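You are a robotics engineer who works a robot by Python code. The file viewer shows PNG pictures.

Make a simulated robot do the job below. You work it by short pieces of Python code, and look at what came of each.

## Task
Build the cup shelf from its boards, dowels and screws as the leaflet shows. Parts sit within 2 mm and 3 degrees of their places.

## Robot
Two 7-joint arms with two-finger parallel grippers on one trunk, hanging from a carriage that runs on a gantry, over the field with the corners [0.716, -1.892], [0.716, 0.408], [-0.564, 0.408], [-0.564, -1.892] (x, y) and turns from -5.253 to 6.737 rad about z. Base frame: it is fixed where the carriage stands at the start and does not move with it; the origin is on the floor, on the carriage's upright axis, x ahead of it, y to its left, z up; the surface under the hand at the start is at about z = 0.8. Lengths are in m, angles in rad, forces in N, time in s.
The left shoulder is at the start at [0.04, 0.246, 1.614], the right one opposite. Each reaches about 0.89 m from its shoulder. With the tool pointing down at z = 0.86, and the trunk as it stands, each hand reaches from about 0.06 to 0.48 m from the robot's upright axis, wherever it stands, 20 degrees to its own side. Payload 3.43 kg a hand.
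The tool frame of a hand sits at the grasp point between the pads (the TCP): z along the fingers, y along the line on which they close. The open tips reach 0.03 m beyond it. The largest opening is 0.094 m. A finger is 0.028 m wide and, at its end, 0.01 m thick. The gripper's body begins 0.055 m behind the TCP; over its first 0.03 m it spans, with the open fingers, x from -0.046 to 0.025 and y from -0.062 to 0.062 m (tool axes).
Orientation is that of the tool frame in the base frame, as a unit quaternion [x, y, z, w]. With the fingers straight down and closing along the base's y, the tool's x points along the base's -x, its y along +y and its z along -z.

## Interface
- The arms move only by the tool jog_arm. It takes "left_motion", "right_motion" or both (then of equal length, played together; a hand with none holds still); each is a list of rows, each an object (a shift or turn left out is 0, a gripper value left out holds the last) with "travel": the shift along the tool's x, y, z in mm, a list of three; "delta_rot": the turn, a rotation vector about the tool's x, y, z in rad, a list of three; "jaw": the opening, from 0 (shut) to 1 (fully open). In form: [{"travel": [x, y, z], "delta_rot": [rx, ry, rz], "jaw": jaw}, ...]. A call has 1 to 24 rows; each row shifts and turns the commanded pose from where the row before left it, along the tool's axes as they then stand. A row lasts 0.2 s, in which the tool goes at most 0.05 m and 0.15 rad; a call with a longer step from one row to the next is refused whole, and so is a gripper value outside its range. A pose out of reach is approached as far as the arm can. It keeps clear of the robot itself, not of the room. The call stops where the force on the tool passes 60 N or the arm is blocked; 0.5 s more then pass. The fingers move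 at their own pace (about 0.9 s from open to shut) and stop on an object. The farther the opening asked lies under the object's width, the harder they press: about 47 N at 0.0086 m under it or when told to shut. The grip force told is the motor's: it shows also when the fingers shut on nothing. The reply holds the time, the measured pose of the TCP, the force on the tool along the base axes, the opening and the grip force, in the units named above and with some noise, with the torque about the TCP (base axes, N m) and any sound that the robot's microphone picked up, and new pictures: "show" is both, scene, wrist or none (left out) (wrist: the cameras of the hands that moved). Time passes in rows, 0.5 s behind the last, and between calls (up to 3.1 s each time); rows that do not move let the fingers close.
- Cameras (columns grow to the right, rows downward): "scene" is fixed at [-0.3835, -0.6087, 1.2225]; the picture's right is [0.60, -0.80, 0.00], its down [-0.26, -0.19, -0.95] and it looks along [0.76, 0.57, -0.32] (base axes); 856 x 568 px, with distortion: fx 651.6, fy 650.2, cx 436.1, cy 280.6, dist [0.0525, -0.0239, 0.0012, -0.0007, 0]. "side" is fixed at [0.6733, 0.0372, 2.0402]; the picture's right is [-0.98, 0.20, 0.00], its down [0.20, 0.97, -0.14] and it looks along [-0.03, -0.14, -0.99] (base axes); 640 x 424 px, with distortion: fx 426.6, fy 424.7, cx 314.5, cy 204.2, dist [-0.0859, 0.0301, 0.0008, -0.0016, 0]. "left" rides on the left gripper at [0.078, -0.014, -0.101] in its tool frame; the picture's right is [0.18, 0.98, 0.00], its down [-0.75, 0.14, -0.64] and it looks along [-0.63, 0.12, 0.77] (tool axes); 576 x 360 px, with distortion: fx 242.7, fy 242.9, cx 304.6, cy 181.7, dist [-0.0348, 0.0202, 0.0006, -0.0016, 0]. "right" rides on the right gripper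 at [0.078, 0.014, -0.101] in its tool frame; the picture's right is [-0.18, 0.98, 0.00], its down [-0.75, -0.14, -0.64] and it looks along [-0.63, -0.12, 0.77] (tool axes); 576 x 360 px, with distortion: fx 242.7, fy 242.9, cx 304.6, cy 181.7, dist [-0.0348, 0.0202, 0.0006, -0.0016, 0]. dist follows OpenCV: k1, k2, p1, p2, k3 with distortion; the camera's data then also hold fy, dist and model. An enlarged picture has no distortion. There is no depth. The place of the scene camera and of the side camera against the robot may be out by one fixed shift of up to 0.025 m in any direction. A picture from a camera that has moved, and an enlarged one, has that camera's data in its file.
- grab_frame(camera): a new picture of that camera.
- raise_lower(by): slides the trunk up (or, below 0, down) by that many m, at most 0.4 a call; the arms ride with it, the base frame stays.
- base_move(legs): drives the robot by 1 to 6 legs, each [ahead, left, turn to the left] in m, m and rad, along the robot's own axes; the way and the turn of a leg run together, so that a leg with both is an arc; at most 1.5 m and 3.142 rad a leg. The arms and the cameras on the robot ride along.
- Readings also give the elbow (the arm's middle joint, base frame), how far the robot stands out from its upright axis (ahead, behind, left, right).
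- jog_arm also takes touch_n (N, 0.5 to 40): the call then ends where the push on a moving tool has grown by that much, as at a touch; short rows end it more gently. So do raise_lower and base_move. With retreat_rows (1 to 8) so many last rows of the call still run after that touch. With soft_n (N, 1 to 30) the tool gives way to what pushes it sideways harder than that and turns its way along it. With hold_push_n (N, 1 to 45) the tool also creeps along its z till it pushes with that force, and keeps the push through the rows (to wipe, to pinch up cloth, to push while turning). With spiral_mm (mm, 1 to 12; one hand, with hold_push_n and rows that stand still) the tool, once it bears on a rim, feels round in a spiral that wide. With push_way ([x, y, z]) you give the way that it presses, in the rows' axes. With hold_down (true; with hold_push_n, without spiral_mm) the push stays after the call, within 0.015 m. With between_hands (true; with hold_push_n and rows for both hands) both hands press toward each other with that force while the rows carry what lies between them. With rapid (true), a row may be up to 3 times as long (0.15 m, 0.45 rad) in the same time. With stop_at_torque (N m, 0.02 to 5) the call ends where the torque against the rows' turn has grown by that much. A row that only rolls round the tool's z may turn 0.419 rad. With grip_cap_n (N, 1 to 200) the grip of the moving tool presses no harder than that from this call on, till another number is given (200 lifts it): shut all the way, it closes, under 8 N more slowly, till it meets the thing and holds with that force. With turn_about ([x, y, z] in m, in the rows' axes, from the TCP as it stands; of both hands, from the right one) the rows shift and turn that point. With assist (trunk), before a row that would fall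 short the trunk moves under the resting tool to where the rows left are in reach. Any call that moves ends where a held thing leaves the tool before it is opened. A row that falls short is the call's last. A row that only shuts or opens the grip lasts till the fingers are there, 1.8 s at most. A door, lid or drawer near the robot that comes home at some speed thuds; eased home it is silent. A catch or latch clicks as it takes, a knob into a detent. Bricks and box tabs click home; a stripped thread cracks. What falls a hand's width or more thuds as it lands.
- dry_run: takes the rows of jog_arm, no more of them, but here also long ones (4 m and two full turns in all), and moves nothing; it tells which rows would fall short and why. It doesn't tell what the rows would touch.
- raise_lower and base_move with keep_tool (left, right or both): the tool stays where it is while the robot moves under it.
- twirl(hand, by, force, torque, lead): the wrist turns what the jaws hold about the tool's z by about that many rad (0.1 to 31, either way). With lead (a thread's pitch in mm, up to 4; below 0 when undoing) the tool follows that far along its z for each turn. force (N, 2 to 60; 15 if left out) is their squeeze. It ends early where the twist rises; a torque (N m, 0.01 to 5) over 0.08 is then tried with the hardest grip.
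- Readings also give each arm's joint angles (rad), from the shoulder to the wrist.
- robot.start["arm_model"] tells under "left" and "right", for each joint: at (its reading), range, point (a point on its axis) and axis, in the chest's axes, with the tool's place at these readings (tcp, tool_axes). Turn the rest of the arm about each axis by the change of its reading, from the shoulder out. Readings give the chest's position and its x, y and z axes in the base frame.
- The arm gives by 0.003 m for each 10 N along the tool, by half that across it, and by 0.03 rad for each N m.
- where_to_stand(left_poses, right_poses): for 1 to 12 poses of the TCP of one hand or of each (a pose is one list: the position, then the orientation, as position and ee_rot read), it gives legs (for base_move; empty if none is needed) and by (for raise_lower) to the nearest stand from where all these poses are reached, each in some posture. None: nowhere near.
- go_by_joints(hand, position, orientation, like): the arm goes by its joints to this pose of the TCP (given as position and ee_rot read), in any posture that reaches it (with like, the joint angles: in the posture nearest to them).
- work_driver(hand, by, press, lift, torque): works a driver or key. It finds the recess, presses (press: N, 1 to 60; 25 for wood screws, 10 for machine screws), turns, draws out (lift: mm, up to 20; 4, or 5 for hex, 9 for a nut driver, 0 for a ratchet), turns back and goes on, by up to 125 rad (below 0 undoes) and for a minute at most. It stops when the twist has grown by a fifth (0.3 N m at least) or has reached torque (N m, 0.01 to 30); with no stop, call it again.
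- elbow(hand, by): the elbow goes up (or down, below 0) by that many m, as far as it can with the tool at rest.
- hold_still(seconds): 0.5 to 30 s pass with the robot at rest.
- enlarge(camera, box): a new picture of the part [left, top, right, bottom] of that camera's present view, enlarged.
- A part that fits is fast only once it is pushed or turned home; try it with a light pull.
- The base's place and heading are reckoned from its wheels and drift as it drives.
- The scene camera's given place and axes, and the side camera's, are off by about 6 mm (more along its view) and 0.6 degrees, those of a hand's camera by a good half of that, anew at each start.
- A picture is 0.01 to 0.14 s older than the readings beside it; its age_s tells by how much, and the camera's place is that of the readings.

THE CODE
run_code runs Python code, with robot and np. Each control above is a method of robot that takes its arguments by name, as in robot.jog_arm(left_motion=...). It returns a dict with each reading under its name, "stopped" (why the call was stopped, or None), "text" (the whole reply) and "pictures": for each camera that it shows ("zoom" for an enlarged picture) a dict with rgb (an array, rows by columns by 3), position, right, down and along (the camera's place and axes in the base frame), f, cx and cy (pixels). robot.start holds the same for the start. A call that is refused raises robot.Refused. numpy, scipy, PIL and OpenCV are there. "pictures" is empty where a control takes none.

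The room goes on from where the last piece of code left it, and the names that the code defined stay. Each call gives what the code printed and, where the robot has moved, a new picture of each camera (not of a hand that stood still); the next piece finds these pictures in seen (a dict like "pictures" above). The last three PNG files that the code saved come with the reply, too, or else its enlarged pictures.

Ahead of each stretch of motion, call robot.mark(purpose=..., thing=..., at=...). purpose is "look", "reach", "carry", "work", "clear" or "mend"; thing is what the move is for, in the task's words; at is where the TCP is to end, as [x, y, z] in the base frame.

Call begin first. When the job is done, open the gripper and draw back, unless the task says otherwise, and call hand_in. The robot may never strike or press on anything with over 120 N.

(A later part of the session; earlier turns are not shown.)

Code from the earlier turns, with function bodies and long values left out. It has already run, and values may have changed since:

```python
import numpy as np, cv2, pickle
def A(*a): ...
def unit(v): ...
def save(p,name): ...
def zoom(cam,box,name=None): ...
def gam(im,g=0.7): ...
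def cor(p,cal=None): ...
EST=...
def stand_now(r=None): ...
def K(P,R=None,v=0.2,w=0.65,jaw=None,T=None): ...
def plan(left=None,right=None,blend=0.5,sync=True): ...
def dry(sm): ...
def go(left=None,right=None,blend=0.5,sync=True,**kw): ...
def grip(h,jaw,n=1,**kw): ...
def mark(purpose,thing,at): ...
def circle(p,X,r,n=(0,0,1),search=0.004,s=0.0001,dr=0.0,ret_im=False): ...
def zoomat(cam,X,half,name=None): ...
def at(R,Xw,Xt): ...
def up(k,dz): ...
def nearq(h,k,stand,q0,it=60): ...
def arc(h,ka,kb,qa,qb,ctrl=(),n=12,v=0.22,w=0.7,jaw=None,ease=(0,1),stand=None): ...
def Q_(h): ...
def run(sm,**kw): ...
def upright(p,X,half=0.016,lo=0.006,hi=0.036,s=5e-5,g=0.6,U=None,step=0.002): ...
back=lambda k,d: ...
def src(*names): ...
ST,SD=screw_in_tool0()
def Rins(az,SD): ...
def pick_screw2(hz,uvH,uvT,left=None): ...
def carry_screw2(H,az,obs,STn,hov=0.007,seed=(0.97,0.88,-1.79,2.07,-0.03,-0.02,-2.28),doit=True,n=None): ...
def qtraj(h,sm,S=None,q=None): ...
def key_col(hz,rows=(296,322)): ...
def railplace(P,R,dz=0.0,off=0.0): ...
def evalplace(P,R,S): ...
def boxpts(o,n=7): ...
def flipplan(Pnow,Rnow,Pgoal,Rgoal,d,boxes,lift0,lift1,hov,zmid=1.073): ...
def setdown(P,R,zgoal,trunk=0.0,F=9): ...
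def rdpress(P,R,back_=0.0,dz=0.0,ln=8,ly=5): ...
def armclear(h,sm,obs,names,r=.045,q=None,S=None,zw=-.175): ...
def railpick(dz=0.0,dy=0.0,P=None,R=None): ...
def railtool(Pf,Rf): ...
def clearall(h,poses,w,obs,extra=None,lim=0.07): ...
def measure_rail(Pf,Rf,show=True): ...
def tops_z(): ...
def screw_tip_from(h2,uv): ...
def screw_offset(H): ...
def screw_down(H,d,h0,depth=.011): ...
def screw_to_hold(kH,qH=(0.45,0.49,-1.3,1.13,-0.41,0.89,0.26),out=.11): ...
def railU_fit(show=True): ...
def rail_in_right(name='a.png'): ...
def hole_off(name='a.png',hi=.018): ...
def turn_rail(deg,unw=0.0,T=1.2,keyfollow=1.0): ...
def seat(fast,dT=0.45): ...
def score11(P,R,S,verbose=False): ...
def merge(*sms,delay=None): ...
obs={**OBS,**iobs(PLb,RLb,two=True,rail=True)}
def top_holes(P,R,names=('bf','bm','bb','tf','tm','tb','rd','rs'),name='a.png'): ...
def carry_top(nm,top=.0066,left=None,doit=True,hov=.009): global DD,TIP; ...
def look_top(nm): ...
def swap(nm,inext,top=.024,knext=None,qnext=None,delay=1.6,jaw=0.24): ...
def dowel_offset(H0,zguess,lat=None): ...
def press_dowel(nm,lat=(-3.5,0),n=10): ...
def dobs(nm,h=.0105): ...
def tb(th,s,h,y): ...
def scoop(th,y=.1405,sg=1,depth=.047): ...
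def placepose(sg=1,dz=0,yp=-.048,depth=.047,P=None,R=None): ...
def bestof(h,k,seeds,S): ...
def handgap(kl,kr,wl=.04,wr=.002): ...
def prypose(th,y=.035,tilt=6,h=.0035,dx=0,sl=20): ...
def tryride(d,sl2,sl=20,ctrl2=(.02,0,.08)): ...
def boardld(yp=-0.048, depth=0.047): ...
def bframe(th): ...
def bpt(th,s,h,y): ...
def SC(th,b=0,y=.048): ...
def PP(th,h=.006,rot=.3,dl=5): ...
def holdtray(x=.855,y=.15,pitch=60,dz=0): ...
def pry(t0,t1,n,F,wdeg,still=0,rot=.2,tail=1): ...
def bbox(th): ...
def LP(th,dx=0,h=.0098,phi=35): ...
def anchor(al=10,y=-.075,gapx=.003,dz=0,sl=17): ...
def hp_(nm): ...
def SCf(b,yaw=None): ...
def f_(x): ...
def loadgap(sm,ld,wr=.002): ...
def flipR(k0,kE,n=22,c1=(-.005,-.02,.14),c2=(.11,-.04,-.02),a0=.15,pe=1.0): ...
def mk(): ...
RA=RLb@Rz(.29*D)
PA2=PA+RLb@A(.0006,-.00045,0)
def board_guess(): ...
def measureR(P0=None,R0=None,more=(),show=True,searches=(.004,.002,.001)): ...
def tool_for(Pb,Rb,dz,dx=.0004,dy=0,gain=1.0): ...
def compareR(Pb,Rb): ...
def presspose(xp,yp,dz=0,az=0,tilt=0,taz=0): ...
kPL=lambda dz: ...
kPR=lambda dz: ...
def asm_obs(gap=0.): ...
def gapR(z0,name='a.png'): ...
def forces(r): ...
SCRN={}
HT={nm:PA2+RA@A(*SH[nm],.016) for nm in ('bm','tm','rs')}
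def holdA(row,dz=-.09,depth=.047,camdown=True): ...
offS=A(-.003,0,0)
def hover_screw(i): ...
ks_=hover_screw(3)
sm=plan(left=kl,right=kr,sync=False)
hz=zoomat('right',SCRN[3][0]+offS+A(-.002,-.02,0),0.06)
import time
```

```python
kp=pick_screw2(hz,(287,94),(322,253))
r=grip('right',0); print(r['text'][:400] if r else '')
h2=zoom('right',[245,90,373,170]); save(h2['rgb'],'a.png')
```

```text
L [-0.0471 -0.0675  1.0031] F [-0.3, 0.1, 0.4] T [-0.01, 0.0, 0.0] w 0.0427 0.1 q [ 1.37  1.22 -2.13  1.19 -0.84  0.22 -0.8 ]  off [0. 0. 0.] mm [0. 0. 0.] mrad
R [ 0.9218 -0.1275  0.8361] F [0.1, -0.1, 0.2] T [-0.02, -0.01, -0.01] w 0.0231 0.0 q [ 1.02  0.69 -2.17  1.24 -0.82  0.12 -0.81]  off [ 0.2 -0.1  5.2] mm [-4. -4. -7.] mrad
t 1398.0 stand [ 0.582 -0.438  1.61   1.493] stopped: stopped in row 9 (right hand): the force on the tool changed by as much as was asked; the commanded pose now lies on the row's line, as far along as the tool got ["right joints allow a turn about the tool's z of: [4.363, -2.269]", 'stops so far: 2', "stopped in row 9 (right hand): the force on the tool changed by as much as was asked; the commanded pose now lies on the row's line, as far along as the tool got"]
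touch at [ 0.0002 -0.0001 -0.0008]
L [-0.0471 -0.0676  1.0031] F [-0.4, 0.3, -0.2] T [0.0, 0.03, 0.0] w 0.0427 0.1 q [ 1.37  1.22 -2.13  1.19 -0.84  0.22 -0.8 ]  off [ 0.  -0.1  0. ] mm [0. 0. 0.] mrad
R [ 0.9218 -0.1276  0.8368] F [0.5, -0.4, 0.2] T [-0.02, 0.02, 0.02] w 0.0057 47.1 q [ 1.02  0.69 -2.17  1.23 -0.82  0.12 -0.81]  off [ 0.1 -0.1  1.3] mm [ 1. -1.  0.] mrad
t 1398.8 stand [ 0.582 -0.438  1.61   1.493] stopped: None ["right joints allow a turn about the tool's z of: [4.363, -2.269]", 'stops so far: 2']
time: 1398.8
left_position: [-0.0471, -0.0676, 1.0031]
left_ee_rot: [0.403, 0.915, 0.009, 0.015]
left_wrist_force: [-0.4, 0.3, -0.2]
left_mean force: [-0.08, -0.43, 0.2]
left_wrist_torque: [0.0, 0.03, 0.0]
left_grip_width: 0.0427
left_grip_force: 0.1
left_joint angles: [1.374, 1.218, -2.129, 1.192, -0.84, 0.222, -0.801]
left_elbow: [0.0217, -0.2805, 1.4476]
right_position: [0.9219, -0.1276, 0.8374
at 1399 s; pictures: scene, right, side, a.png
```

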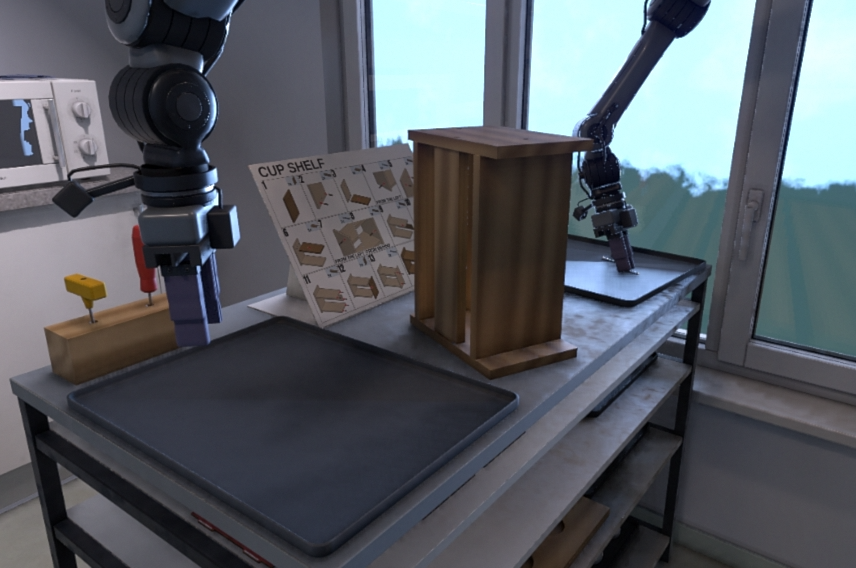

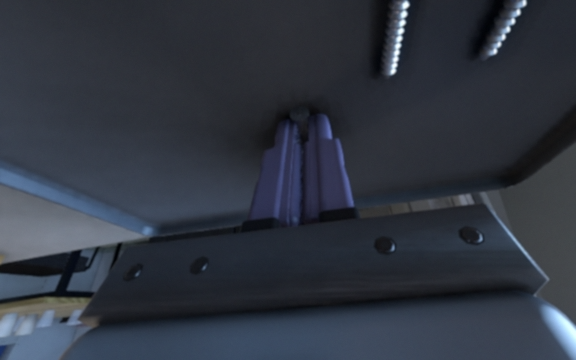

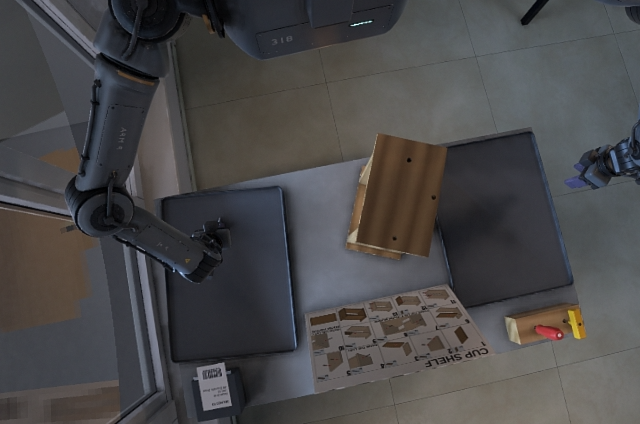

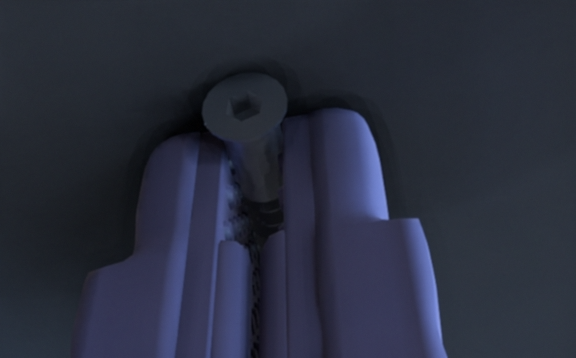

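```python
STn=screw_tip_from(h2,(245,107)); print(STn)
for az in (150,160,170,180):
    R=Rins(az,SD); kh=at(R,HT['rs']+A(0,0,.007),STn)
    for seed in [(0.97,0.88,-1.79,2.07,-0.03,-0.02,-2.28),tuple(Q_('right'))]:
        qi,e,m=nearq('right',kh,stand_now(),seed); print(az,np.round(qi,2),e,m)
sm=carry_screw2(HT['rs'],170,obs,STn,doit=False)
```

```text
head in tool [0.0188 0.0001 0.0235]
[-0.0274  0.      0.0433]
150 [ 0.69  0.41 -1.54  2.05  0.13 -0.74 -2.39] 6.54332352329164e-09 0.4619255277104073
150 [ 0.75  0.41 -1.6   2.05  0.16 -0.74 -2.34] 6.017466891411827e-09 0.46241848129142893
160 [ 0.7   0.45 -1.42  2.02 -0.16 -0.55 -2.29] 1.1550864885106014e-09 0.49272415500264355
160 [ 0.77  0.45 -1.5   2.02 -0.11 -0.55 -2.24] 1.0252352082817484e-09 0.4920112474095295
170 [ 0.77  0.46 -1.39  1.96 -0.34 -0.34 -2.24] 2.5473479045960165e-10 0.5550641533249967
170 [ 0.84  0.47 -1.47  1.96 -0.28 -0.33 -2.2 ] 2.410310577931972e-10 0.553057317614053
180 [ 0.86  0.45 -1.4   1.87 -0.45 -0.12 -2.23] 9.852067995025354e-11 0.6429870819646251
180 [ 0.92  0.46 -1.47  1.87 -0.4  -0.11 -2.19] 1.0593351560293929e-10 0.639968881589057
right 23 rows; margin 0.23 at 13 q end [ 1.19  0.44 -1.88  1.96  0.01 -0.31 -1.99] elbow z min 1.34
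     [(0.007, 'load', 'sideR', 22), (0.009, 'tips', 'table', 0), (0.0117, 'load', 'table', 0), (0.023, 'load', 'railI', 22)]
hands apart (0.37, 22) [(0.0246, 'tips', 'sideR', 18), (0.0277, 'body', 'sideR', 18), (0.0364, 'fingers', 'sideR', 18), (0.0406, 'tips', 'railI', 18)]
at depth [(0.0066, 'tips', 'sideR', 0), (0.0097, 'body', 'sideR', 0), (0.0184, 'fingers', 'sideR', 0), (0.0226, 'tips', 'railI', 0)]
at 1399 s; pictures: none, as the robot has not moved
```

```python
import inspect
M,Q,E=qtraj('right',sm); print(np.round(M,2)); print(np.round(E[::2],3)); print(np.round(Q[::2],2))
print(armclear('right',sm,obs,['window','sideR','shelfB','shelfT','leaflet']))
print(clearall('right',sm['right'][0],.006,obs,STn[None]))
print(dry(sm))
```

```text
[0.4  0.4  0.4  0.4  0.41 0.42 0.44 0.47 0.4  0.33 0.28 0.25 0.23 0.23 0.25 0.28 0.33 0.39 0.44 0.49 0.52 0.54 0.55]
[[ 1.016 -0.153  1.336]
 [ 1.042 -0.157  1.365]
 [ 1.08  -0.176  1.411]
 [ 1.102 -0.195  1.443]
 [ 1.108 -0.199  1.459]
 [ 1.098 -0.185  1.467]
 [ 1.075 -0.157  1.467]
 [ 1.036 -0.123  1.456]
 [ 0.992 -0.098  1.427]
 [ 0.955 -0.091  1.388]
 [ 0.937 -0.091  1.37 ]
 [ 0.931 -0.091  1.365]]
[[ 1.03  0.7  -2.17  1.26 -0.83  0.11 -0.81]
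 [ 1.12  0.8  -2.17  1.43 -0.85  0.07 -0.83]
 [ 1.27  0.95 -2.16  1.71 -0.86  0.04 -0.97]
 [ 1.39  1.06 -2.12  1.94 -0.87  0.04 -1.09]
 [ 1.47  1.09 -2.06  2.12 -0.84  0.05 -1.16]
 [ 1.5   1.05 -1.99  2.23 -0.76  0.03 -1.19]
 [ 1.5   0.94 -1.92  2.28 -0.64 -0.04 -1.23]
 [ 1.46  0.79 -1.86  2.26 -0.49 -0.15 -1.35]
 [ 1.37  0.63 -1.84  2.18 -0.29 -0.28 -1.6 ]
 [ 1.26  0.51 -1.86  2.07 -0.07 -0.33 -1.89]
 [ 1.2   0.45 -1.87  1.99  0.   -0.32 -1.98]
 [ 1.19  0.44 -1.88  1.96  0.01 -0.31 -1.99]]
(0.027, 'window', 8)
{'table': (0.009, 0), 'shelfB': (0.068, 22), 'shelfT': (0.066, 22), 'railI': (0.023, 22), 'sideR': (0.007, 22)}
every row is in reach
at 1399 s; pictures: scene, side
```

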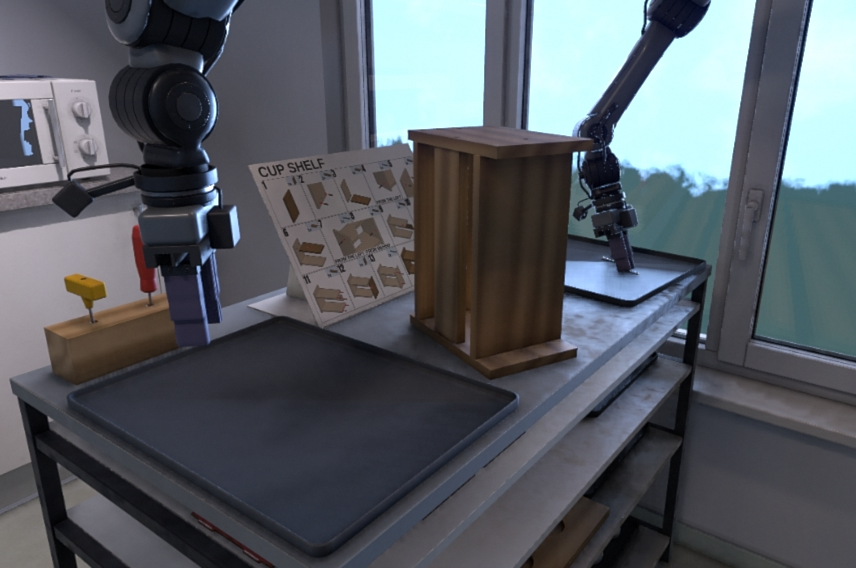

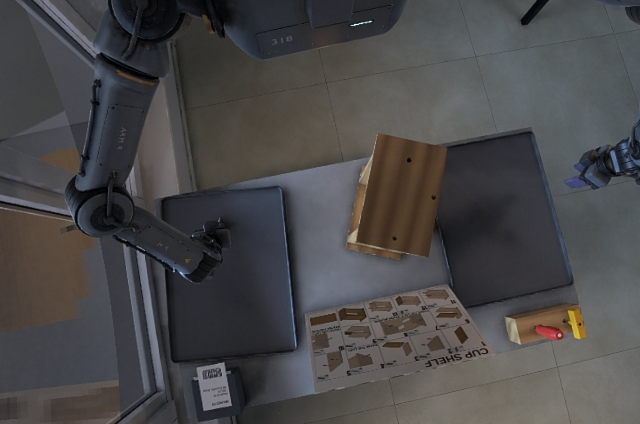

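```python
def carry3(H,az,obs,STn,c1=(-.11,.03,.2),hov=.007,seed=(0.97,0.88,-1.79,2.07,-0.03,-0.02,-2.28),up2=.02):
    R=Rins(az,SD); kh=at(R,H+A(0,0,hov),STn); qi,e,m=nearq('right',kh,stand_now(),seed); P0=EST['right'][0]
    kb=up(back(kh,.02),.02)
    ks=[K(P0+A(0,0,.03),None,v=0.1)]+arc('right',up(EST['right'],.03),kb,Q_('right'),qi,ctrl=[P0+A(*c1),kb[0]-R[:,2]*.11+A(0,0,up2)],w=0.7)+[K(kh,v=0.06)]
    sm=plan(right=ks); M,Q,E=qtraj('right',sm)
    print(len(M),'margin',M.min().round(2),'elbow x',E[:,0].max().round(3),armclear('right',sm,obs,['window','sideR','shelfB','shelfT','leaflet']),clearall('right',sm['right'][0][3:-3],.006,obs,STn[None]))
    print(' at depth',clearall('right',[up(kh,-hov-.011)],.024,obs))
    return sm,kh
for c1 in [(-.08,.0,.22),(-.11,.03,.2),(-.14,.04,.2),(-.1,.07,.22)]:
    sm,kh=carry3(HT['rs'],170,obs,STn,c1)
```

```text
23 margin 0.26 elbow x 1.093 (0.042, 'window', 8) {'shelfB': (0.067, 10), 'railI': (0.04, 16), 'sideR': (0.024, 11)}
 at depth {'shelfB': (0.051, 0), 'shelfT': (0.049, 0), 'railI': (0.023, 0), 'sideR': (0.007, 0)}
23 margin 0.29 elbow x 1.08 (0.055, 'window', 7) {'table': (0.07, 0), 'shelfB': (0.058, 9), 'railI': (0.04, 16), 'sideR': (0.02, 11)}
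 at depth {'shelfB': (0.051, 0), 'shelfT': (0.049, 0), 'railI': (0.023, 0), 'sideR': (0.007, 0)}
23 margin 0.3 elbow x 1.071 (0.064, 'window', 7) {'table': (0.07, 0), 'shelfB': (0.051, 9), 'railI': (0.04, 16), 'sideR': (0.02, 11)}
 at depth {'shelfB': (0.051, 0), 'shelfT': (0.049, 0), 'railI': (0.023, 0), 'sideR': (0.007, 0)}
23 margin 0.3 elbow x 1.079 (0.056, 'window', 8) {'shelfB': (0.056, 9), 'railI': (0.04, 16), 'sideR': (0.023, 11)}
 at depth {'shelfB': (0.051, 0), 'shelfT': (0.049, 0), 'railI': (0.023, 0), 'sideR': (0.007, 0)}
at 1399 s; pictures: none, as the robot has not moved
```

```python
sm,kh=carry3(HT['rs'],170,obs,STn,(-.10,.06,.23),up2=.035)
mark('carry','screw',kh[0]-A(0,0,.018)); r=run(sm)
o=screw_offset(HT['rs'])
```

```text
23 margin 0.29 elbow x 1.082 (0.053, 'window', 8) {'shelfB': (0.063, 9), 'railI': (0.04, 16), 'sideR': (0.024, 16)}
 at depth {'shelfB': (0.051, 0), 'shelfT': (0.049, 0), 'railI': (0.023, 0), 'sideR': (0.007, 0)}
L [-0.0471 -0.0675  1.0032] F [-0.8, -0.3, -0.3] T [0.0, 0.02, 0.02] w 0.0427 0.0 q [ 1.37  1.21 -2.13  1.19 -0.83  0.22 -0.8 ]  off [0.  0.1 0.1] mm [0. 0. 0.] mrad
R [ 0.4146 -0.0764  1.1787] F [0.3, 0.0, -0.2] T [-0.01, -0.02, 0.0] w 0.0057 47.4 q [ 1.17  0.44 -1.86  1.97 -0.   -0.31 -2.  ]  off [ 0.7 -0.5 -0. ] mm [-2.  0.  1.] mrad
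t 1403.7 stand [ 0.58  -0.438  1.61   1.495] stopped: None ["right joints allow a turn about the tool's z of: [5.76, -1.396]", 'stops so far: 2']
tip height 7.983726800023905 head by side cam [ 1.3    -2.3    58.2837] along U 2.6284928336929427 scene lateral 1.4249999999999992 U [ 0.5774 -0.8165  0.    ]
at 1404 s; pictures: scene, right, side, b.png, a.png
```

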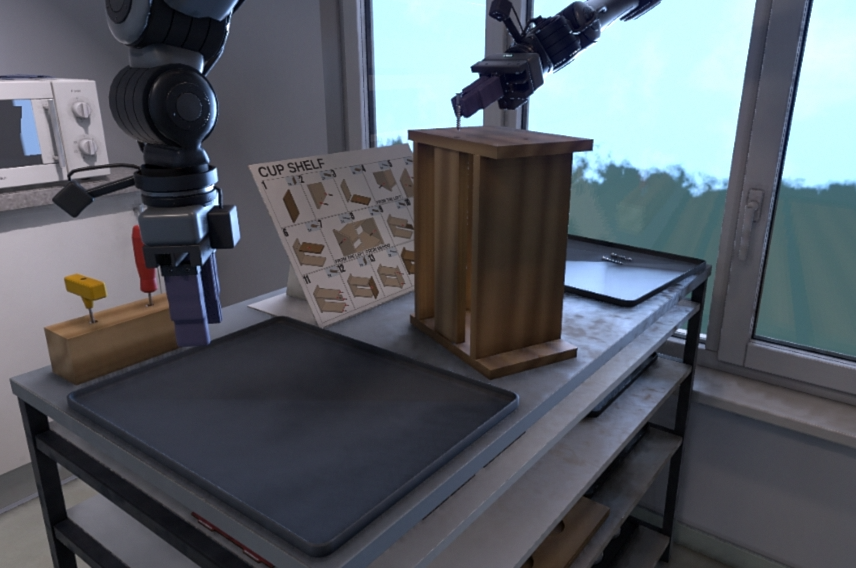

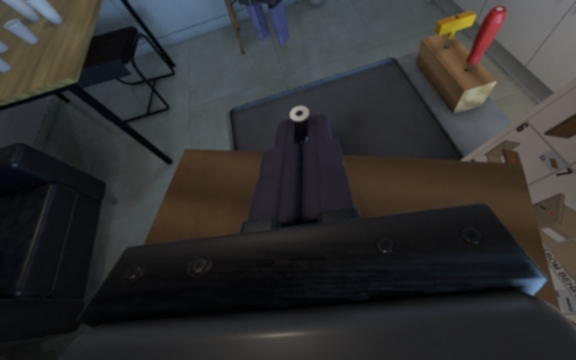

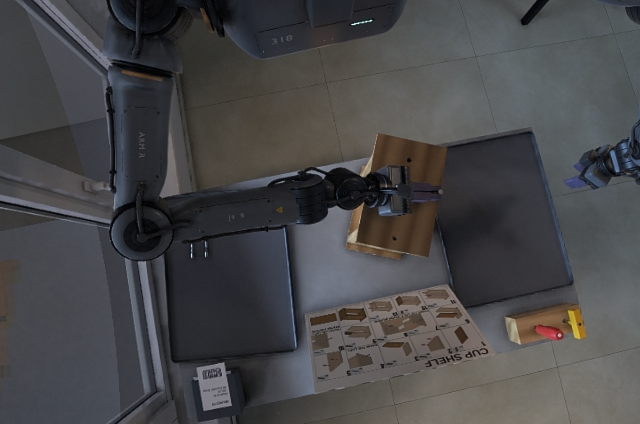

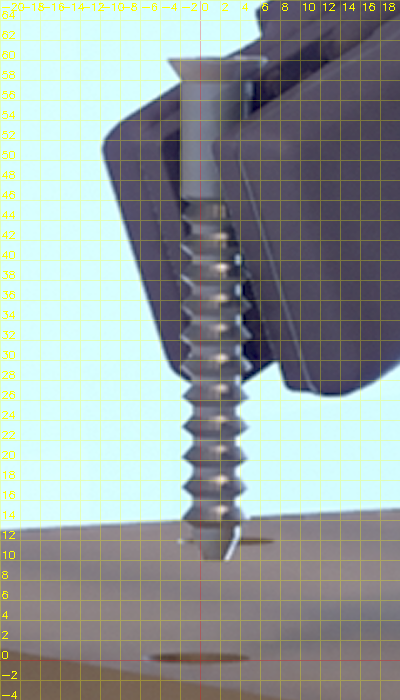

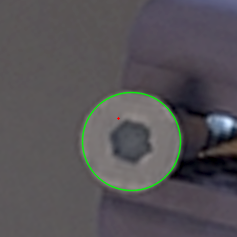

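```python
U=o[2]; V=A(-U[1],U[0],0); d=-U*.0017-V*.0004
screw_down(HT['rs'],d,.0098)
```

```text
L [-0.047  -0.0675  1.0031] F [0.5, -0.2, 0.1] T [0.01, -0.01, 0.0] w 0.0427 0.1 q [ 1.37  1.22 -2.13  1.19 -0.84  0.22 -0.8 ]  off [ 0.1 -0.1 -0.1] mm [0. 0. 0.] mrad
R [ 0.4142 -0.076   1.1632] F [0.3, 1.1, -0.8] T [0.01, -0.05, -0.05] w 0.0057 47.0 q [ 1.15  0.43 -1.88  1.93  0.02 -0.29 -2.02]  off [ 0.9 -0.8  5.3] mm [-1.  0.  0.] mrad
t 1406.0 stand [ 0.582 -0.437  1.61   1.494] stopped: stopped in row 9 (right hand): the force on the tool changed by as much as was asked; the commanded pose now lies on the row's line, as far along as the tool got ["right joints allow a turn about the tool's z of: [5.76, -1.396]", 'stops so far: 2', "stopped in row 9 (right hand): the force on the tool changed by as much as was asked; the commanded pose now lies on the row's line, as far along as the tool got"]
[ -0.3603   0.3653 -15.5142]
at 1406 s; pictures: scene, right, side, b.png
```

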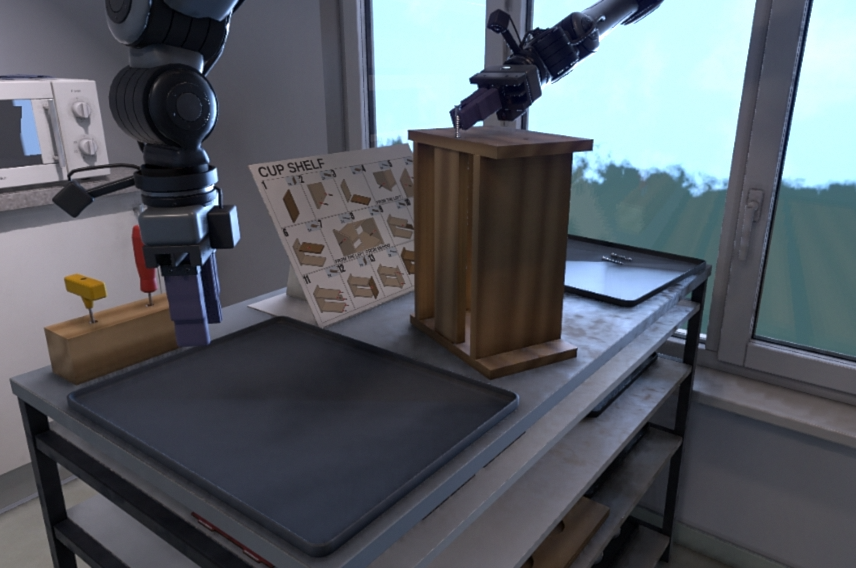

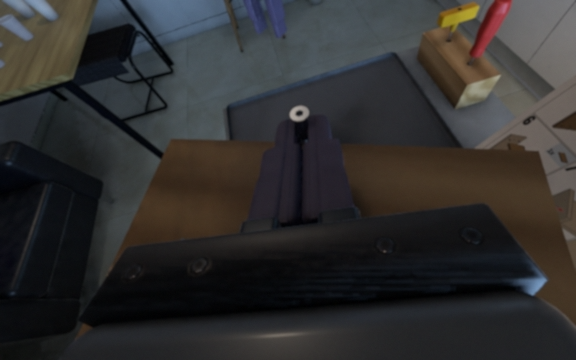

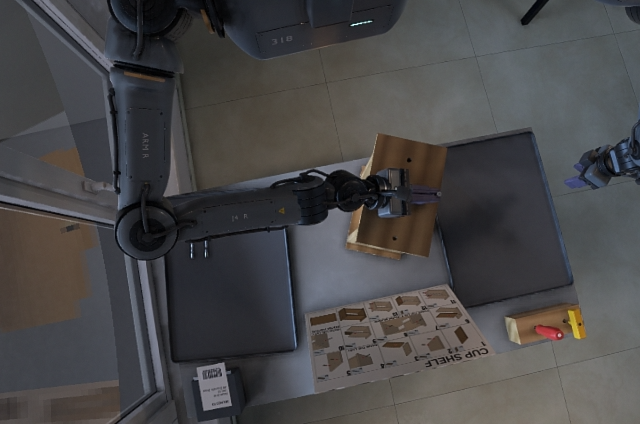

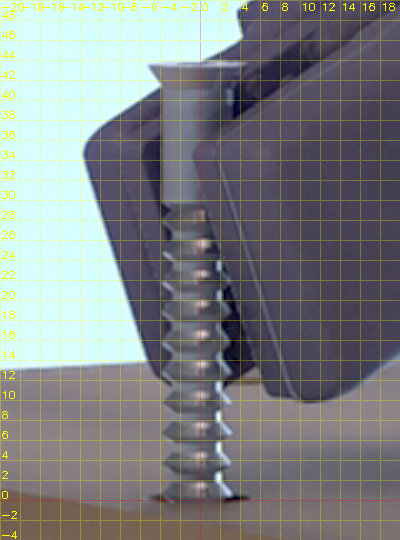

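```python
H=HT['rs']
for i in range(2):
    sz=zoomat('side',H+A(0,0,.03),0.05); Ch,rr,im=circle(sz,H+A(0,0,.0438),0.0049,search=0.005,ret_im=True); print((Ch-H)*1e3,(Ch-H)@U*1e3,(Ch-H)@V*1e3)
save(im,'a.png')
r=robot.hold_still(seconds=0.5); print([l for l in r['text'].split('\n') if l.startswith('right_') and ('force' in l or 'torque' in l or 'position' in l)])
```

```text
[ 0.8 -0.3 43.8] 0.7068375694545828 0.4799798437513512
[ 0.8 -0.3 43.8] 0.7068375694545828 0.4799798437513512
['right_position: [0.4142, -0.076, 1.1633]', 'right_wrist_force: [0.2, -0.7, -0.6]', 'right_mean force: [0.47, 0.16, -0.73]', 'right_wrist_torque: [0.01, -0.04, -0.01]', 'right_grip_force: 46.8']
at 1406 s; pictures: scene, side, a.png
```

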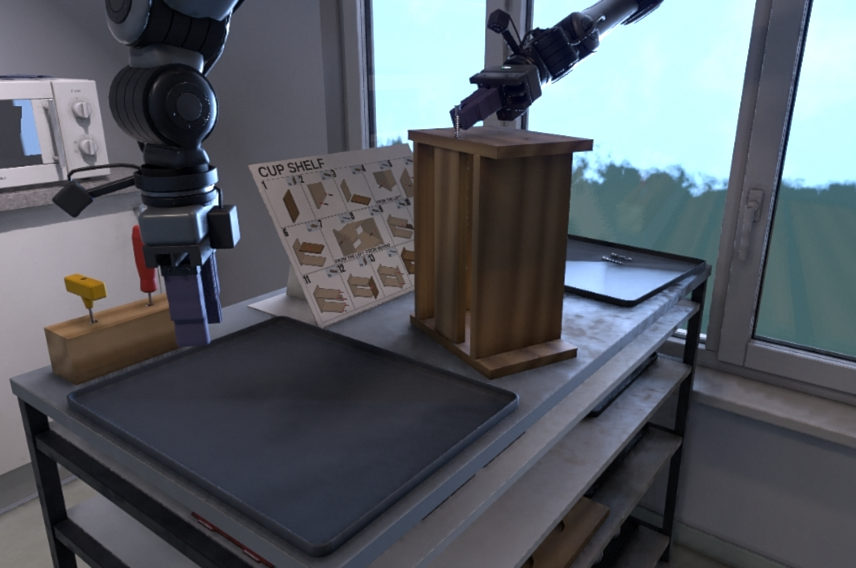

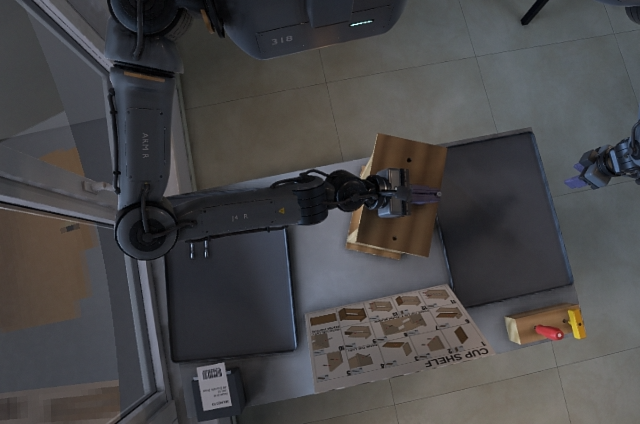

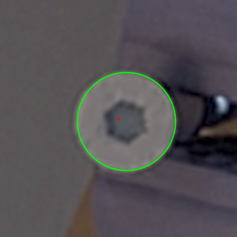

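```python
P,R=EST['right']
r=go(right=[K(P-A(0,0,.0045)+U*.0001-V*.0002,R,v=0.01)],touch_n=5,check=False); print((EST['right'][0]-P)*1e3)
cN=zoomat('scene',H+A(0,0,.025),0.05); im,U=upright(cN,H,half=.02,hi=.05,lo=.004,s=1e-4); save(im,'b.png')
```

```text
L [-0.047  -0.0675  1.0031] F [0.0, -0.6, -0.3] T [-0.01, -0.05, -0.03] w 0.0427 0.0 q [ 1.37  1.22 -2.13  1.19 -0.84  0.22 -0.8 ]  off [ 0.1  0.  -0. ] mm [0. 0. 0.] mrad
R [ 0.4126 -0.077   1.1619] F [0.5, -0.7, -1.0] T [0.01, -0.02, -0.02] w 0.0057 46.8 q [ 1.15  0.43 -1.88  1.93  0.03 -0.29 -2.03]  off [-1.5 -0.8  3.2] mm [-2.  0.  1.] mrad
t 1407.8 stand [ 0.582 -0.437  1.61   1.494] stopped: stopped in row 4 (right hand): the force on the tool changed by as much as was asked; the commanded pose now lies on the row's line, as far along as the tool got ["right joints allow a turn about the tool's z of: [5.934, -1.396]", 'stops so far: 2', "stopped in row 4 (right hand): the force on the tool changed by as much as was asked; the commanded pose now lies on the row's line, as far along as the tool got"]
[-1.6 -1.  -1.3]
at 1408 s; pictures: scene, side, b.png
```

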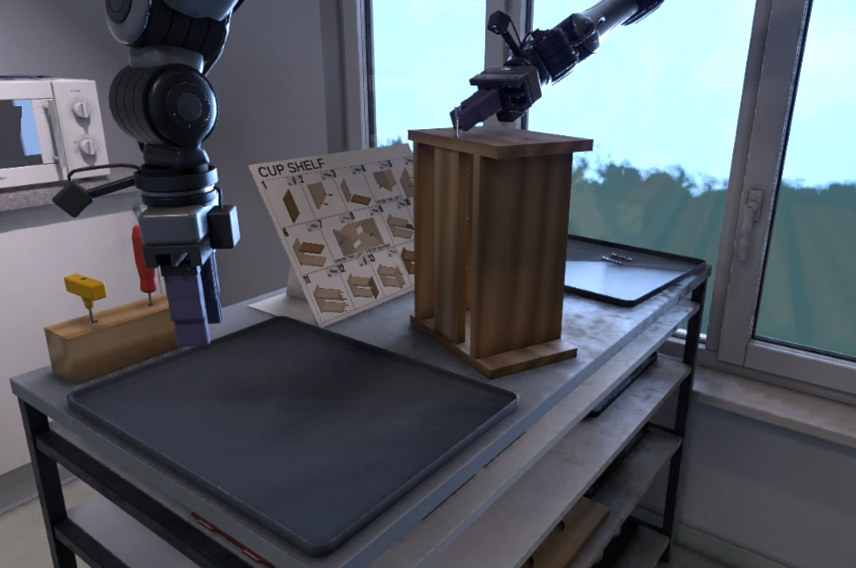

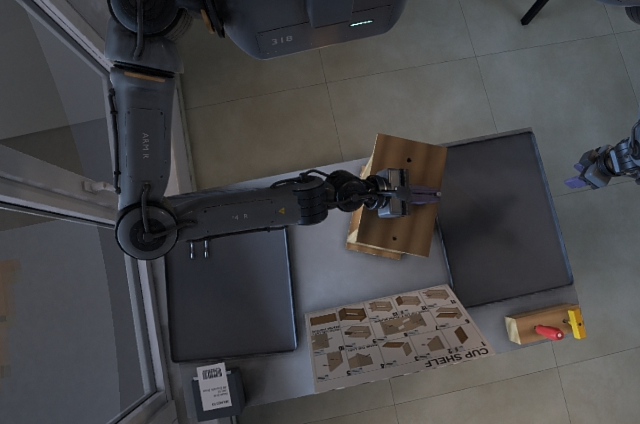

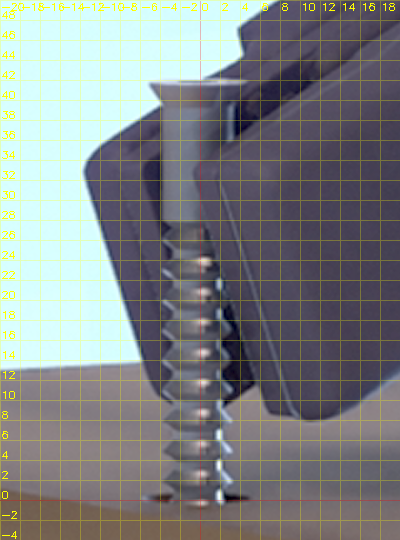

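```python
z=zoom('scene',[440,60,560,150]); save(z['rgb'],'a.png')
sz=zoomat('side',H+A(0,0,.03),0.05); Ch,rr,im=circle(sz,H+A(0,0,.042),0.0049,search=0.005,ret_im=True); print((Ch-H)*1e3,(Ch-H)@U*1e3,(Ch-H)@V*1e3); save(im,'b.png')
print(clearall('right',[EST['right']],.006,obs))
print(r['text'])
```

```text
[ 0.8 -0.4 42. ] 0.7884862195693023 0.4222433913625468
{'shelfB': (0.053, 0), 'shelfT': (0.055, 0), 'railI': (0.024, 0), 'sideR': (0.008, 0)}
time: 1407.8
left_position: [-0.047, -0.0675, 1.0031]
left_ee_rot: [0.403, 0.915, 0.009, 0.015]
left_wrist_force: [0.0, -0.6, -0.3]
left_wrist_torque: [-0.01, -0.05, -0.03]
left_grip_width: 0.0427
left_grip_force: 0.0
left_joint angles: [1.372, 1.216, -2.129, 1.19, -0.838, 0.223, -0.801]
left_elbow: [0.0214, -0.2823, 1.45]
right_position: [0.4126, -0.077, 1.1619]
right_ee_rot: [0.073, 0.832, 0.046, -0.549]
right_wrist_force: [0.5, -0.7, -1.0]
right_wrist_torque: [0.01, -0.02, -0.02]
right_grip_width: 0.0057
right_grip_force: 46.8
right_joint angles: [1.148, 0.428, -1.883, 1.927, 0.028, -0.29, -2.028]
right_elbow: [0.9256, -0.0943, 1.3543]
right joints allow a turn about the tool's z of: [5.934, -1.396]
trunk travel left (down, up): [-0.646, 0.135]
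robot x, y, heading: [0.5804, -0.4374, 1.608]
stands out: [0.466, 0.094, 0.705, 0.43]
chest position: [0.5815, -0.4374, 1.4939]
chest axes: [[-0.039, 0.9992, 0.0], [-0.9992, -0.039, -0.0001], [0.0, 0.0, 1.0]]
stops so far: 2
stopped in row 4 (right hand): the force on the tool changed by as much as was asked; the commanded pose now lies on the row's line, as far along as the tool got
at 1408 s; pictures: a.png, b.png
```

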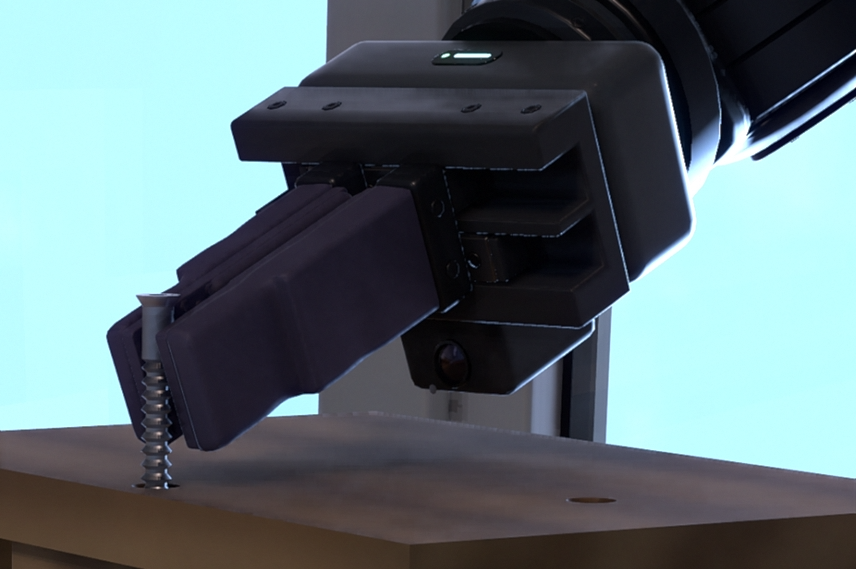

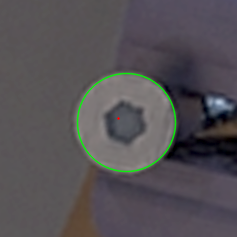

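```python
P,R=EST['right']
r=go(right=[K(P-A(0,0,.003),R,v=0.008)],touch_n=10,check=False); print((EST['right'][0]-P)*1e3)
cN=zoomat('scene',H+A(0,0,.025),0.05); im,U=upright(cN,H,half=.02,hi=.05,lo=.004,s=1e-4); save(im,'b.png')
```

```text
L [-0.0469 -0.0675  1.0031] F [-0.5, 0.1, -0.3] T [0.02, 0.02, -0.01] w 0.0427 0.0 q [ 1.37  1.22 -2.13  1.19 -0.84  0.22 -0.8 ]  off [ 0.2  0.1 -0.1] mm [0. 0. 0.] mrad
R [ 0.4129 -0.0765  1.1591] F [3.3, 0.6, 2.0] T [0.04, -0.03, -0.04] w 0.0057 46.8 q [ 1.14  0.43 -1.88  1.92  0.03 -0.29 -2.03]  off [0.5 1.  0.4] mm [ 2.  1. -1.] mrad
t 1409.1 stand [ 0.582 -0.437  1.61   1.494] stopped: None ["right joints allow a turn about the tool's z of: [5.934, -1.396]", 'stops so far: 2']
[ 0.25  0.5  -2.8 ]
at 1409 s; pictures: scene, side, b.png
```

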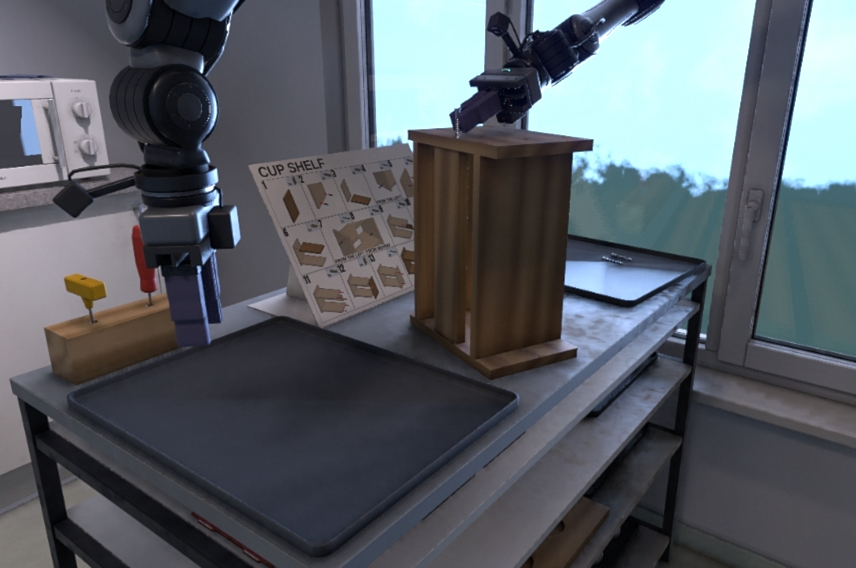

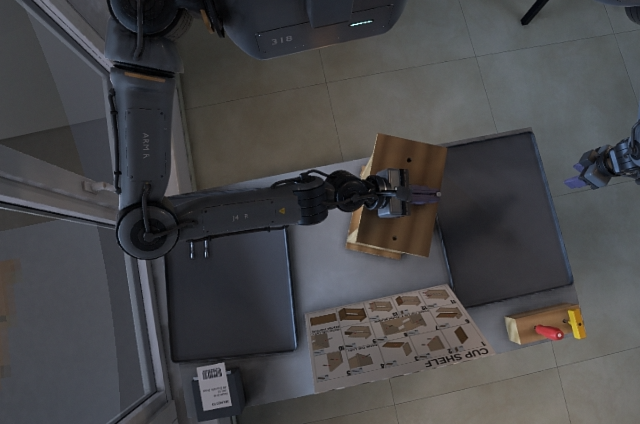

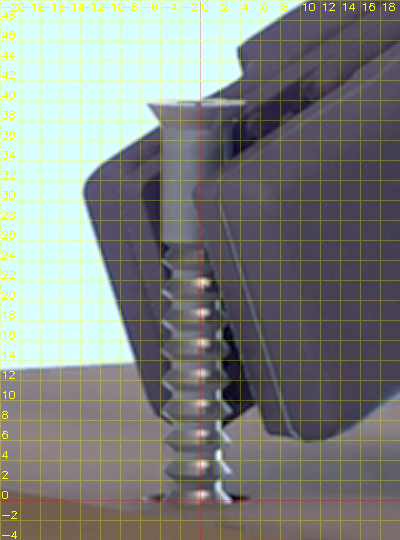

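```python
def next_screw(i,c1=(-.10,.06,.21),qS=(1.08,.74,-2.18,1.34,-.84,.09,-.81)):
    k0=EST['right']; k1=up(back(k0,.05),.012); kh=hover_screw(i); kb=up(kh,.04); qb,e,m=nearq('right',kb,stand_now(),qS); u=unit(-k0[1][:,2])
    ks=[K(None,None,T=0.6,jaw=0.3),K(k1,v=0.1)]+arc('right',k1,kb,Q_('right'),qb,ctrl=[k1[0]+u*.11+A(0,0,.02),kb[0]+A(*c1)-A(0,0,.06)],w=0.72,jaw=0.24)+[K(kh,v=0.1)]
    sm=plan(right=ks); M,Q,E=qtraj('right',sm)
    print(len(M),'margin',M.min().round(2),'elbow x',E[:,0].max().round(3),armclear('right',sm,obs,['window','sideR','shelfB','shelfT','leaflet']),clearall('right',sm['right'][0][5:],.028,obs),np.round(Q[-1],2))
    return sm,kh
for c1 in [(-.10,.06,.23),(-.14,.04,.23),(-.16,.0,.23)]:
    sm,kh=next_screw(4,c1)
sz=zoomat('side',A(.99,-.09,.81),0.07); save(sz['rgb'],'a.png')
q=cor(sz); print(SCRN[4],SCRN[5])
```

```text
26 margin 0.23 elbow x 1.096 (0.039, 'window', 15) {'table': (0.026, 20), 'shelfB': (0.051, 5), 'shelfT': (0.061, 0), 'railI': (0.042, 0), 'sideR': (0.023, 0)} [ 1.07  0.68 -2.17  1.05 -0.89  0.26 -0.97]
26 margin 0.23 elbow x 1.09 (0.045, 'window', 16) {'table': (0.026, 20), 'shelfB': (0.048, 5), 'shelfT': (0.061, 0), 'railI': (0.042, 0), 'sideR': (0.022, 0)} [ 1.07  0.68 -2.17  1.05 -0.89  0.26 -0.97]
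25 margin 0.21 elbow x 1.091 (0.044, 'window', 15) {'table': (0.026, 19), 'shelfB': (0.053, 5), 'shelfT': (0.063, 0), 'railI': (0.045, 0), 'sideR': (0.025, 0)} [ 1.07  0.68 -2.17  1.05 -0.89  0.26 -0.97]
(array([ 0.9728, -0.0634,  0.8087]), np.float64(84.49832150098594)) (array([ 1.0136, -0.0675,  0.8087]), np.float64(86.00252791830879))
at 1409 s; pictures: a.png
```

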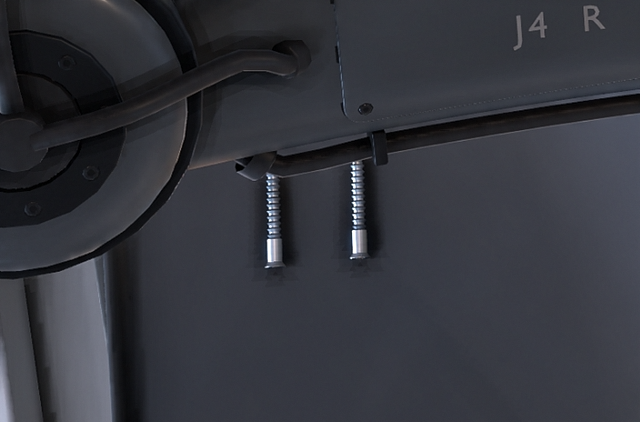

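```python
sm,kh=next_screw(4,(-.14,.06,.19))
M,Q,E=qtraj('right',sm); assert E[:,0].max()<1.09
mark('reach','screw',kh[0]); r=run(sm)
hz=zoomat('right',A(.970,-.085,.809),0.045); save(hz['rgb'],'a.png')
cN=zoomat('scene',H+A(0,0,.025),0.05); im,U=upright(cN,H,half=.02,hi=.05,lo=.004,s=1e-4); save(im,'b.png')
```

```text
26 margin 0.25 elbow x 1.083 (0.052, 'window', 15) {'table': (0.026, 20), 'shelfB': (0.041, 5), 'shelfT': (0.061, 0), 'railI': (0.042, 0), 'sideR': (0.023, 0)} [ 1.07  0.68 -2.16  1.05 -0.89  0.26 -0.97]
L [-0.0472 -0.0675  1.0032] F [0.5, 0.0, 0.3] T [0.03, -0.01, -0.01] w 0.0427 0.0 q [ 1.36  1.21 -2.13  1.18 -0.83  0.22 -0.8 ]  off [-0.  0.  0.] mm [0. 0. 0.] mrad
R [ 0.9668 -0.0711  0.8581] F [-0.2, -0.3, -0.3] T [0.01, -0.05, 0.02] w 0.0224 0.1 q [ 1.05  0.68 -2.12  1.03 -0.92  0.24 -1.  ]  off [-2.2  2.1 -0.6] mm [7. 1. 3.] mrad
t 1415.9 stand [ 0.582 -0.437  1.61   1.496] stopped: None ["right joints allow a turn about the tool's z of: [4.538, -2.269]", 'stops so far: 2']
at 1416 s; pictures: scene, right, side, a.png, b.png
```

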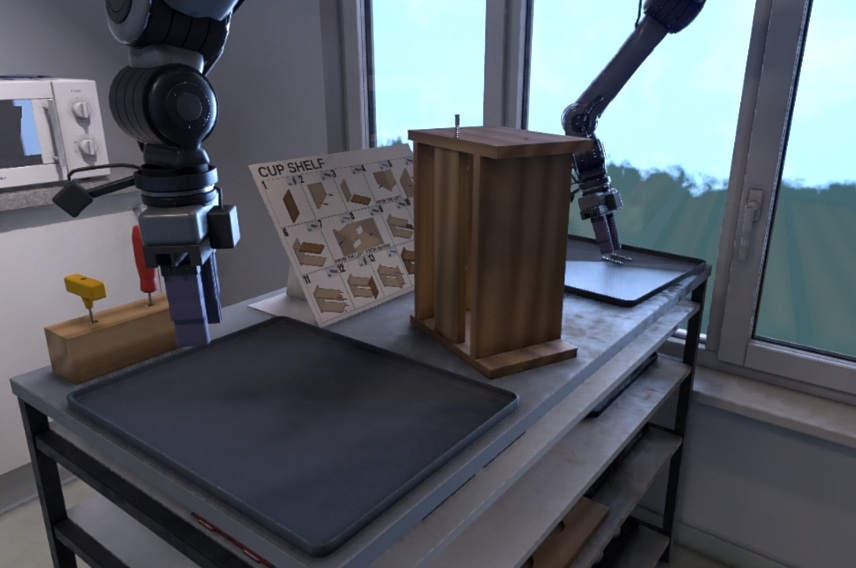

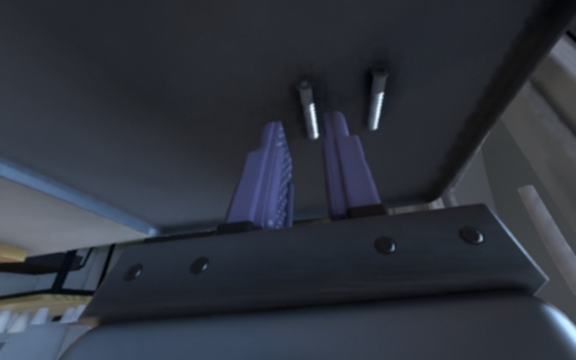

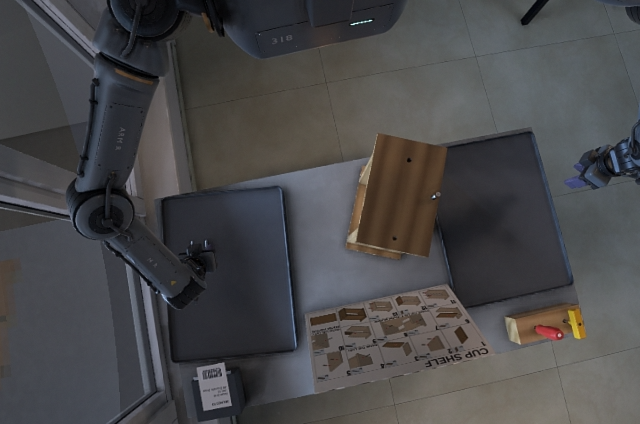

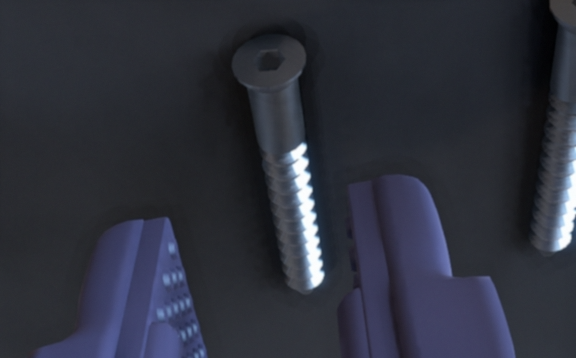

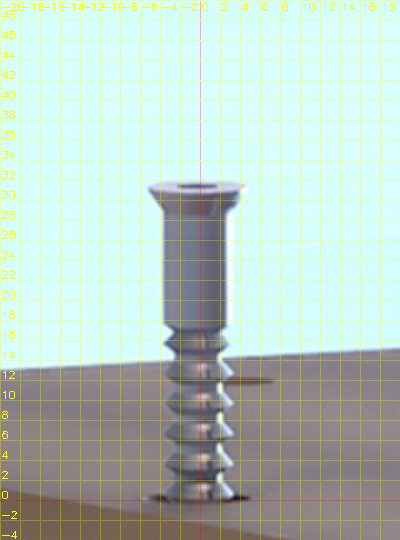

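```python
obs['scr_rs']=(HT['rs']+A(0,0,.016),np.eye(3),A(.005,.005,.016))
kp=pick_screw2(hz,(269,62),(305,277))
r=grip('right',0)
h2=zoom('right',[245,90,373,170]); save(h2['rgb'],'a.png')
```

```text
L [-0.0471 -0.0675  1.0031] F [0.9, -0.2, 0.3] T [-0.01, -0.02, 0.04] w 0.0427 0.2 q [ 1.36  1.21 -2.13  1.18 -0.83  0.22 -0.8 ]  off [ 0.1  0.  -0.1] mm [0. 0. 0.] mrad
R [ 0.9714 -0.0716  0.8375] F [-0.6, 0.1, 0.8] T [0.02, 0.0, 0.02] w 0.0224 0.0 q [ 0.99  0.62 -2.12  0.9  -0.89  0.3  -1.  ]  off [ 0.8 -0.1  7.2] mm [ 0. -3.  4.] mrad
t 1418.2 stand [ 0.582 -0.437  1.61   1.496] stopped: stopped in row 9 (right hand): the force on the tool changed by as much as was asked; the commanded pose now lies on the row's line, as far along as the tool got ["right joints allow a turn about the tool's z of: [6.283, -2.269]", 'stops so far: 2', "stopped in row 9 (right hand): the force on the tool changed by as much as was asked; the commanded pose now lies on the row's line, as far along as the tool got"]
touch at [ 0.0008 -0.0001  0.0012]
L [-0.0471 -0.0675  1.0032] F [0.6, 0.1, 0.3] T [0.01, -0.02, 0.03] w 0.0427 0.1 q [ 1.36  1.21 -2.13  1.18 -0.83  0.22 -0.8 ]  off [0.  0.  0.1] mm [0. 0. 0.] mrad
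R [ 0.9714 -0.0716  0.8374] F [0.5, -1.4, -0.5] T [-0.01, 0.01, 0.01] w 0.0055 47.3 q [ 0.99  0.62 -2.12  0.9  -0.89  0.3  -1.  ]  off [ 0.   0.  -0.1] mm [0. 0. 0.] mrad
t 1419.0 stand [ 0.582 -0.437  1.61   1.496] stopped: None ["right joints allow a turn about the tool's z of: [6.283, -2.269]", 'stops so far: 2']
at 1419 s; pictures: scene, right, side, a.png
```

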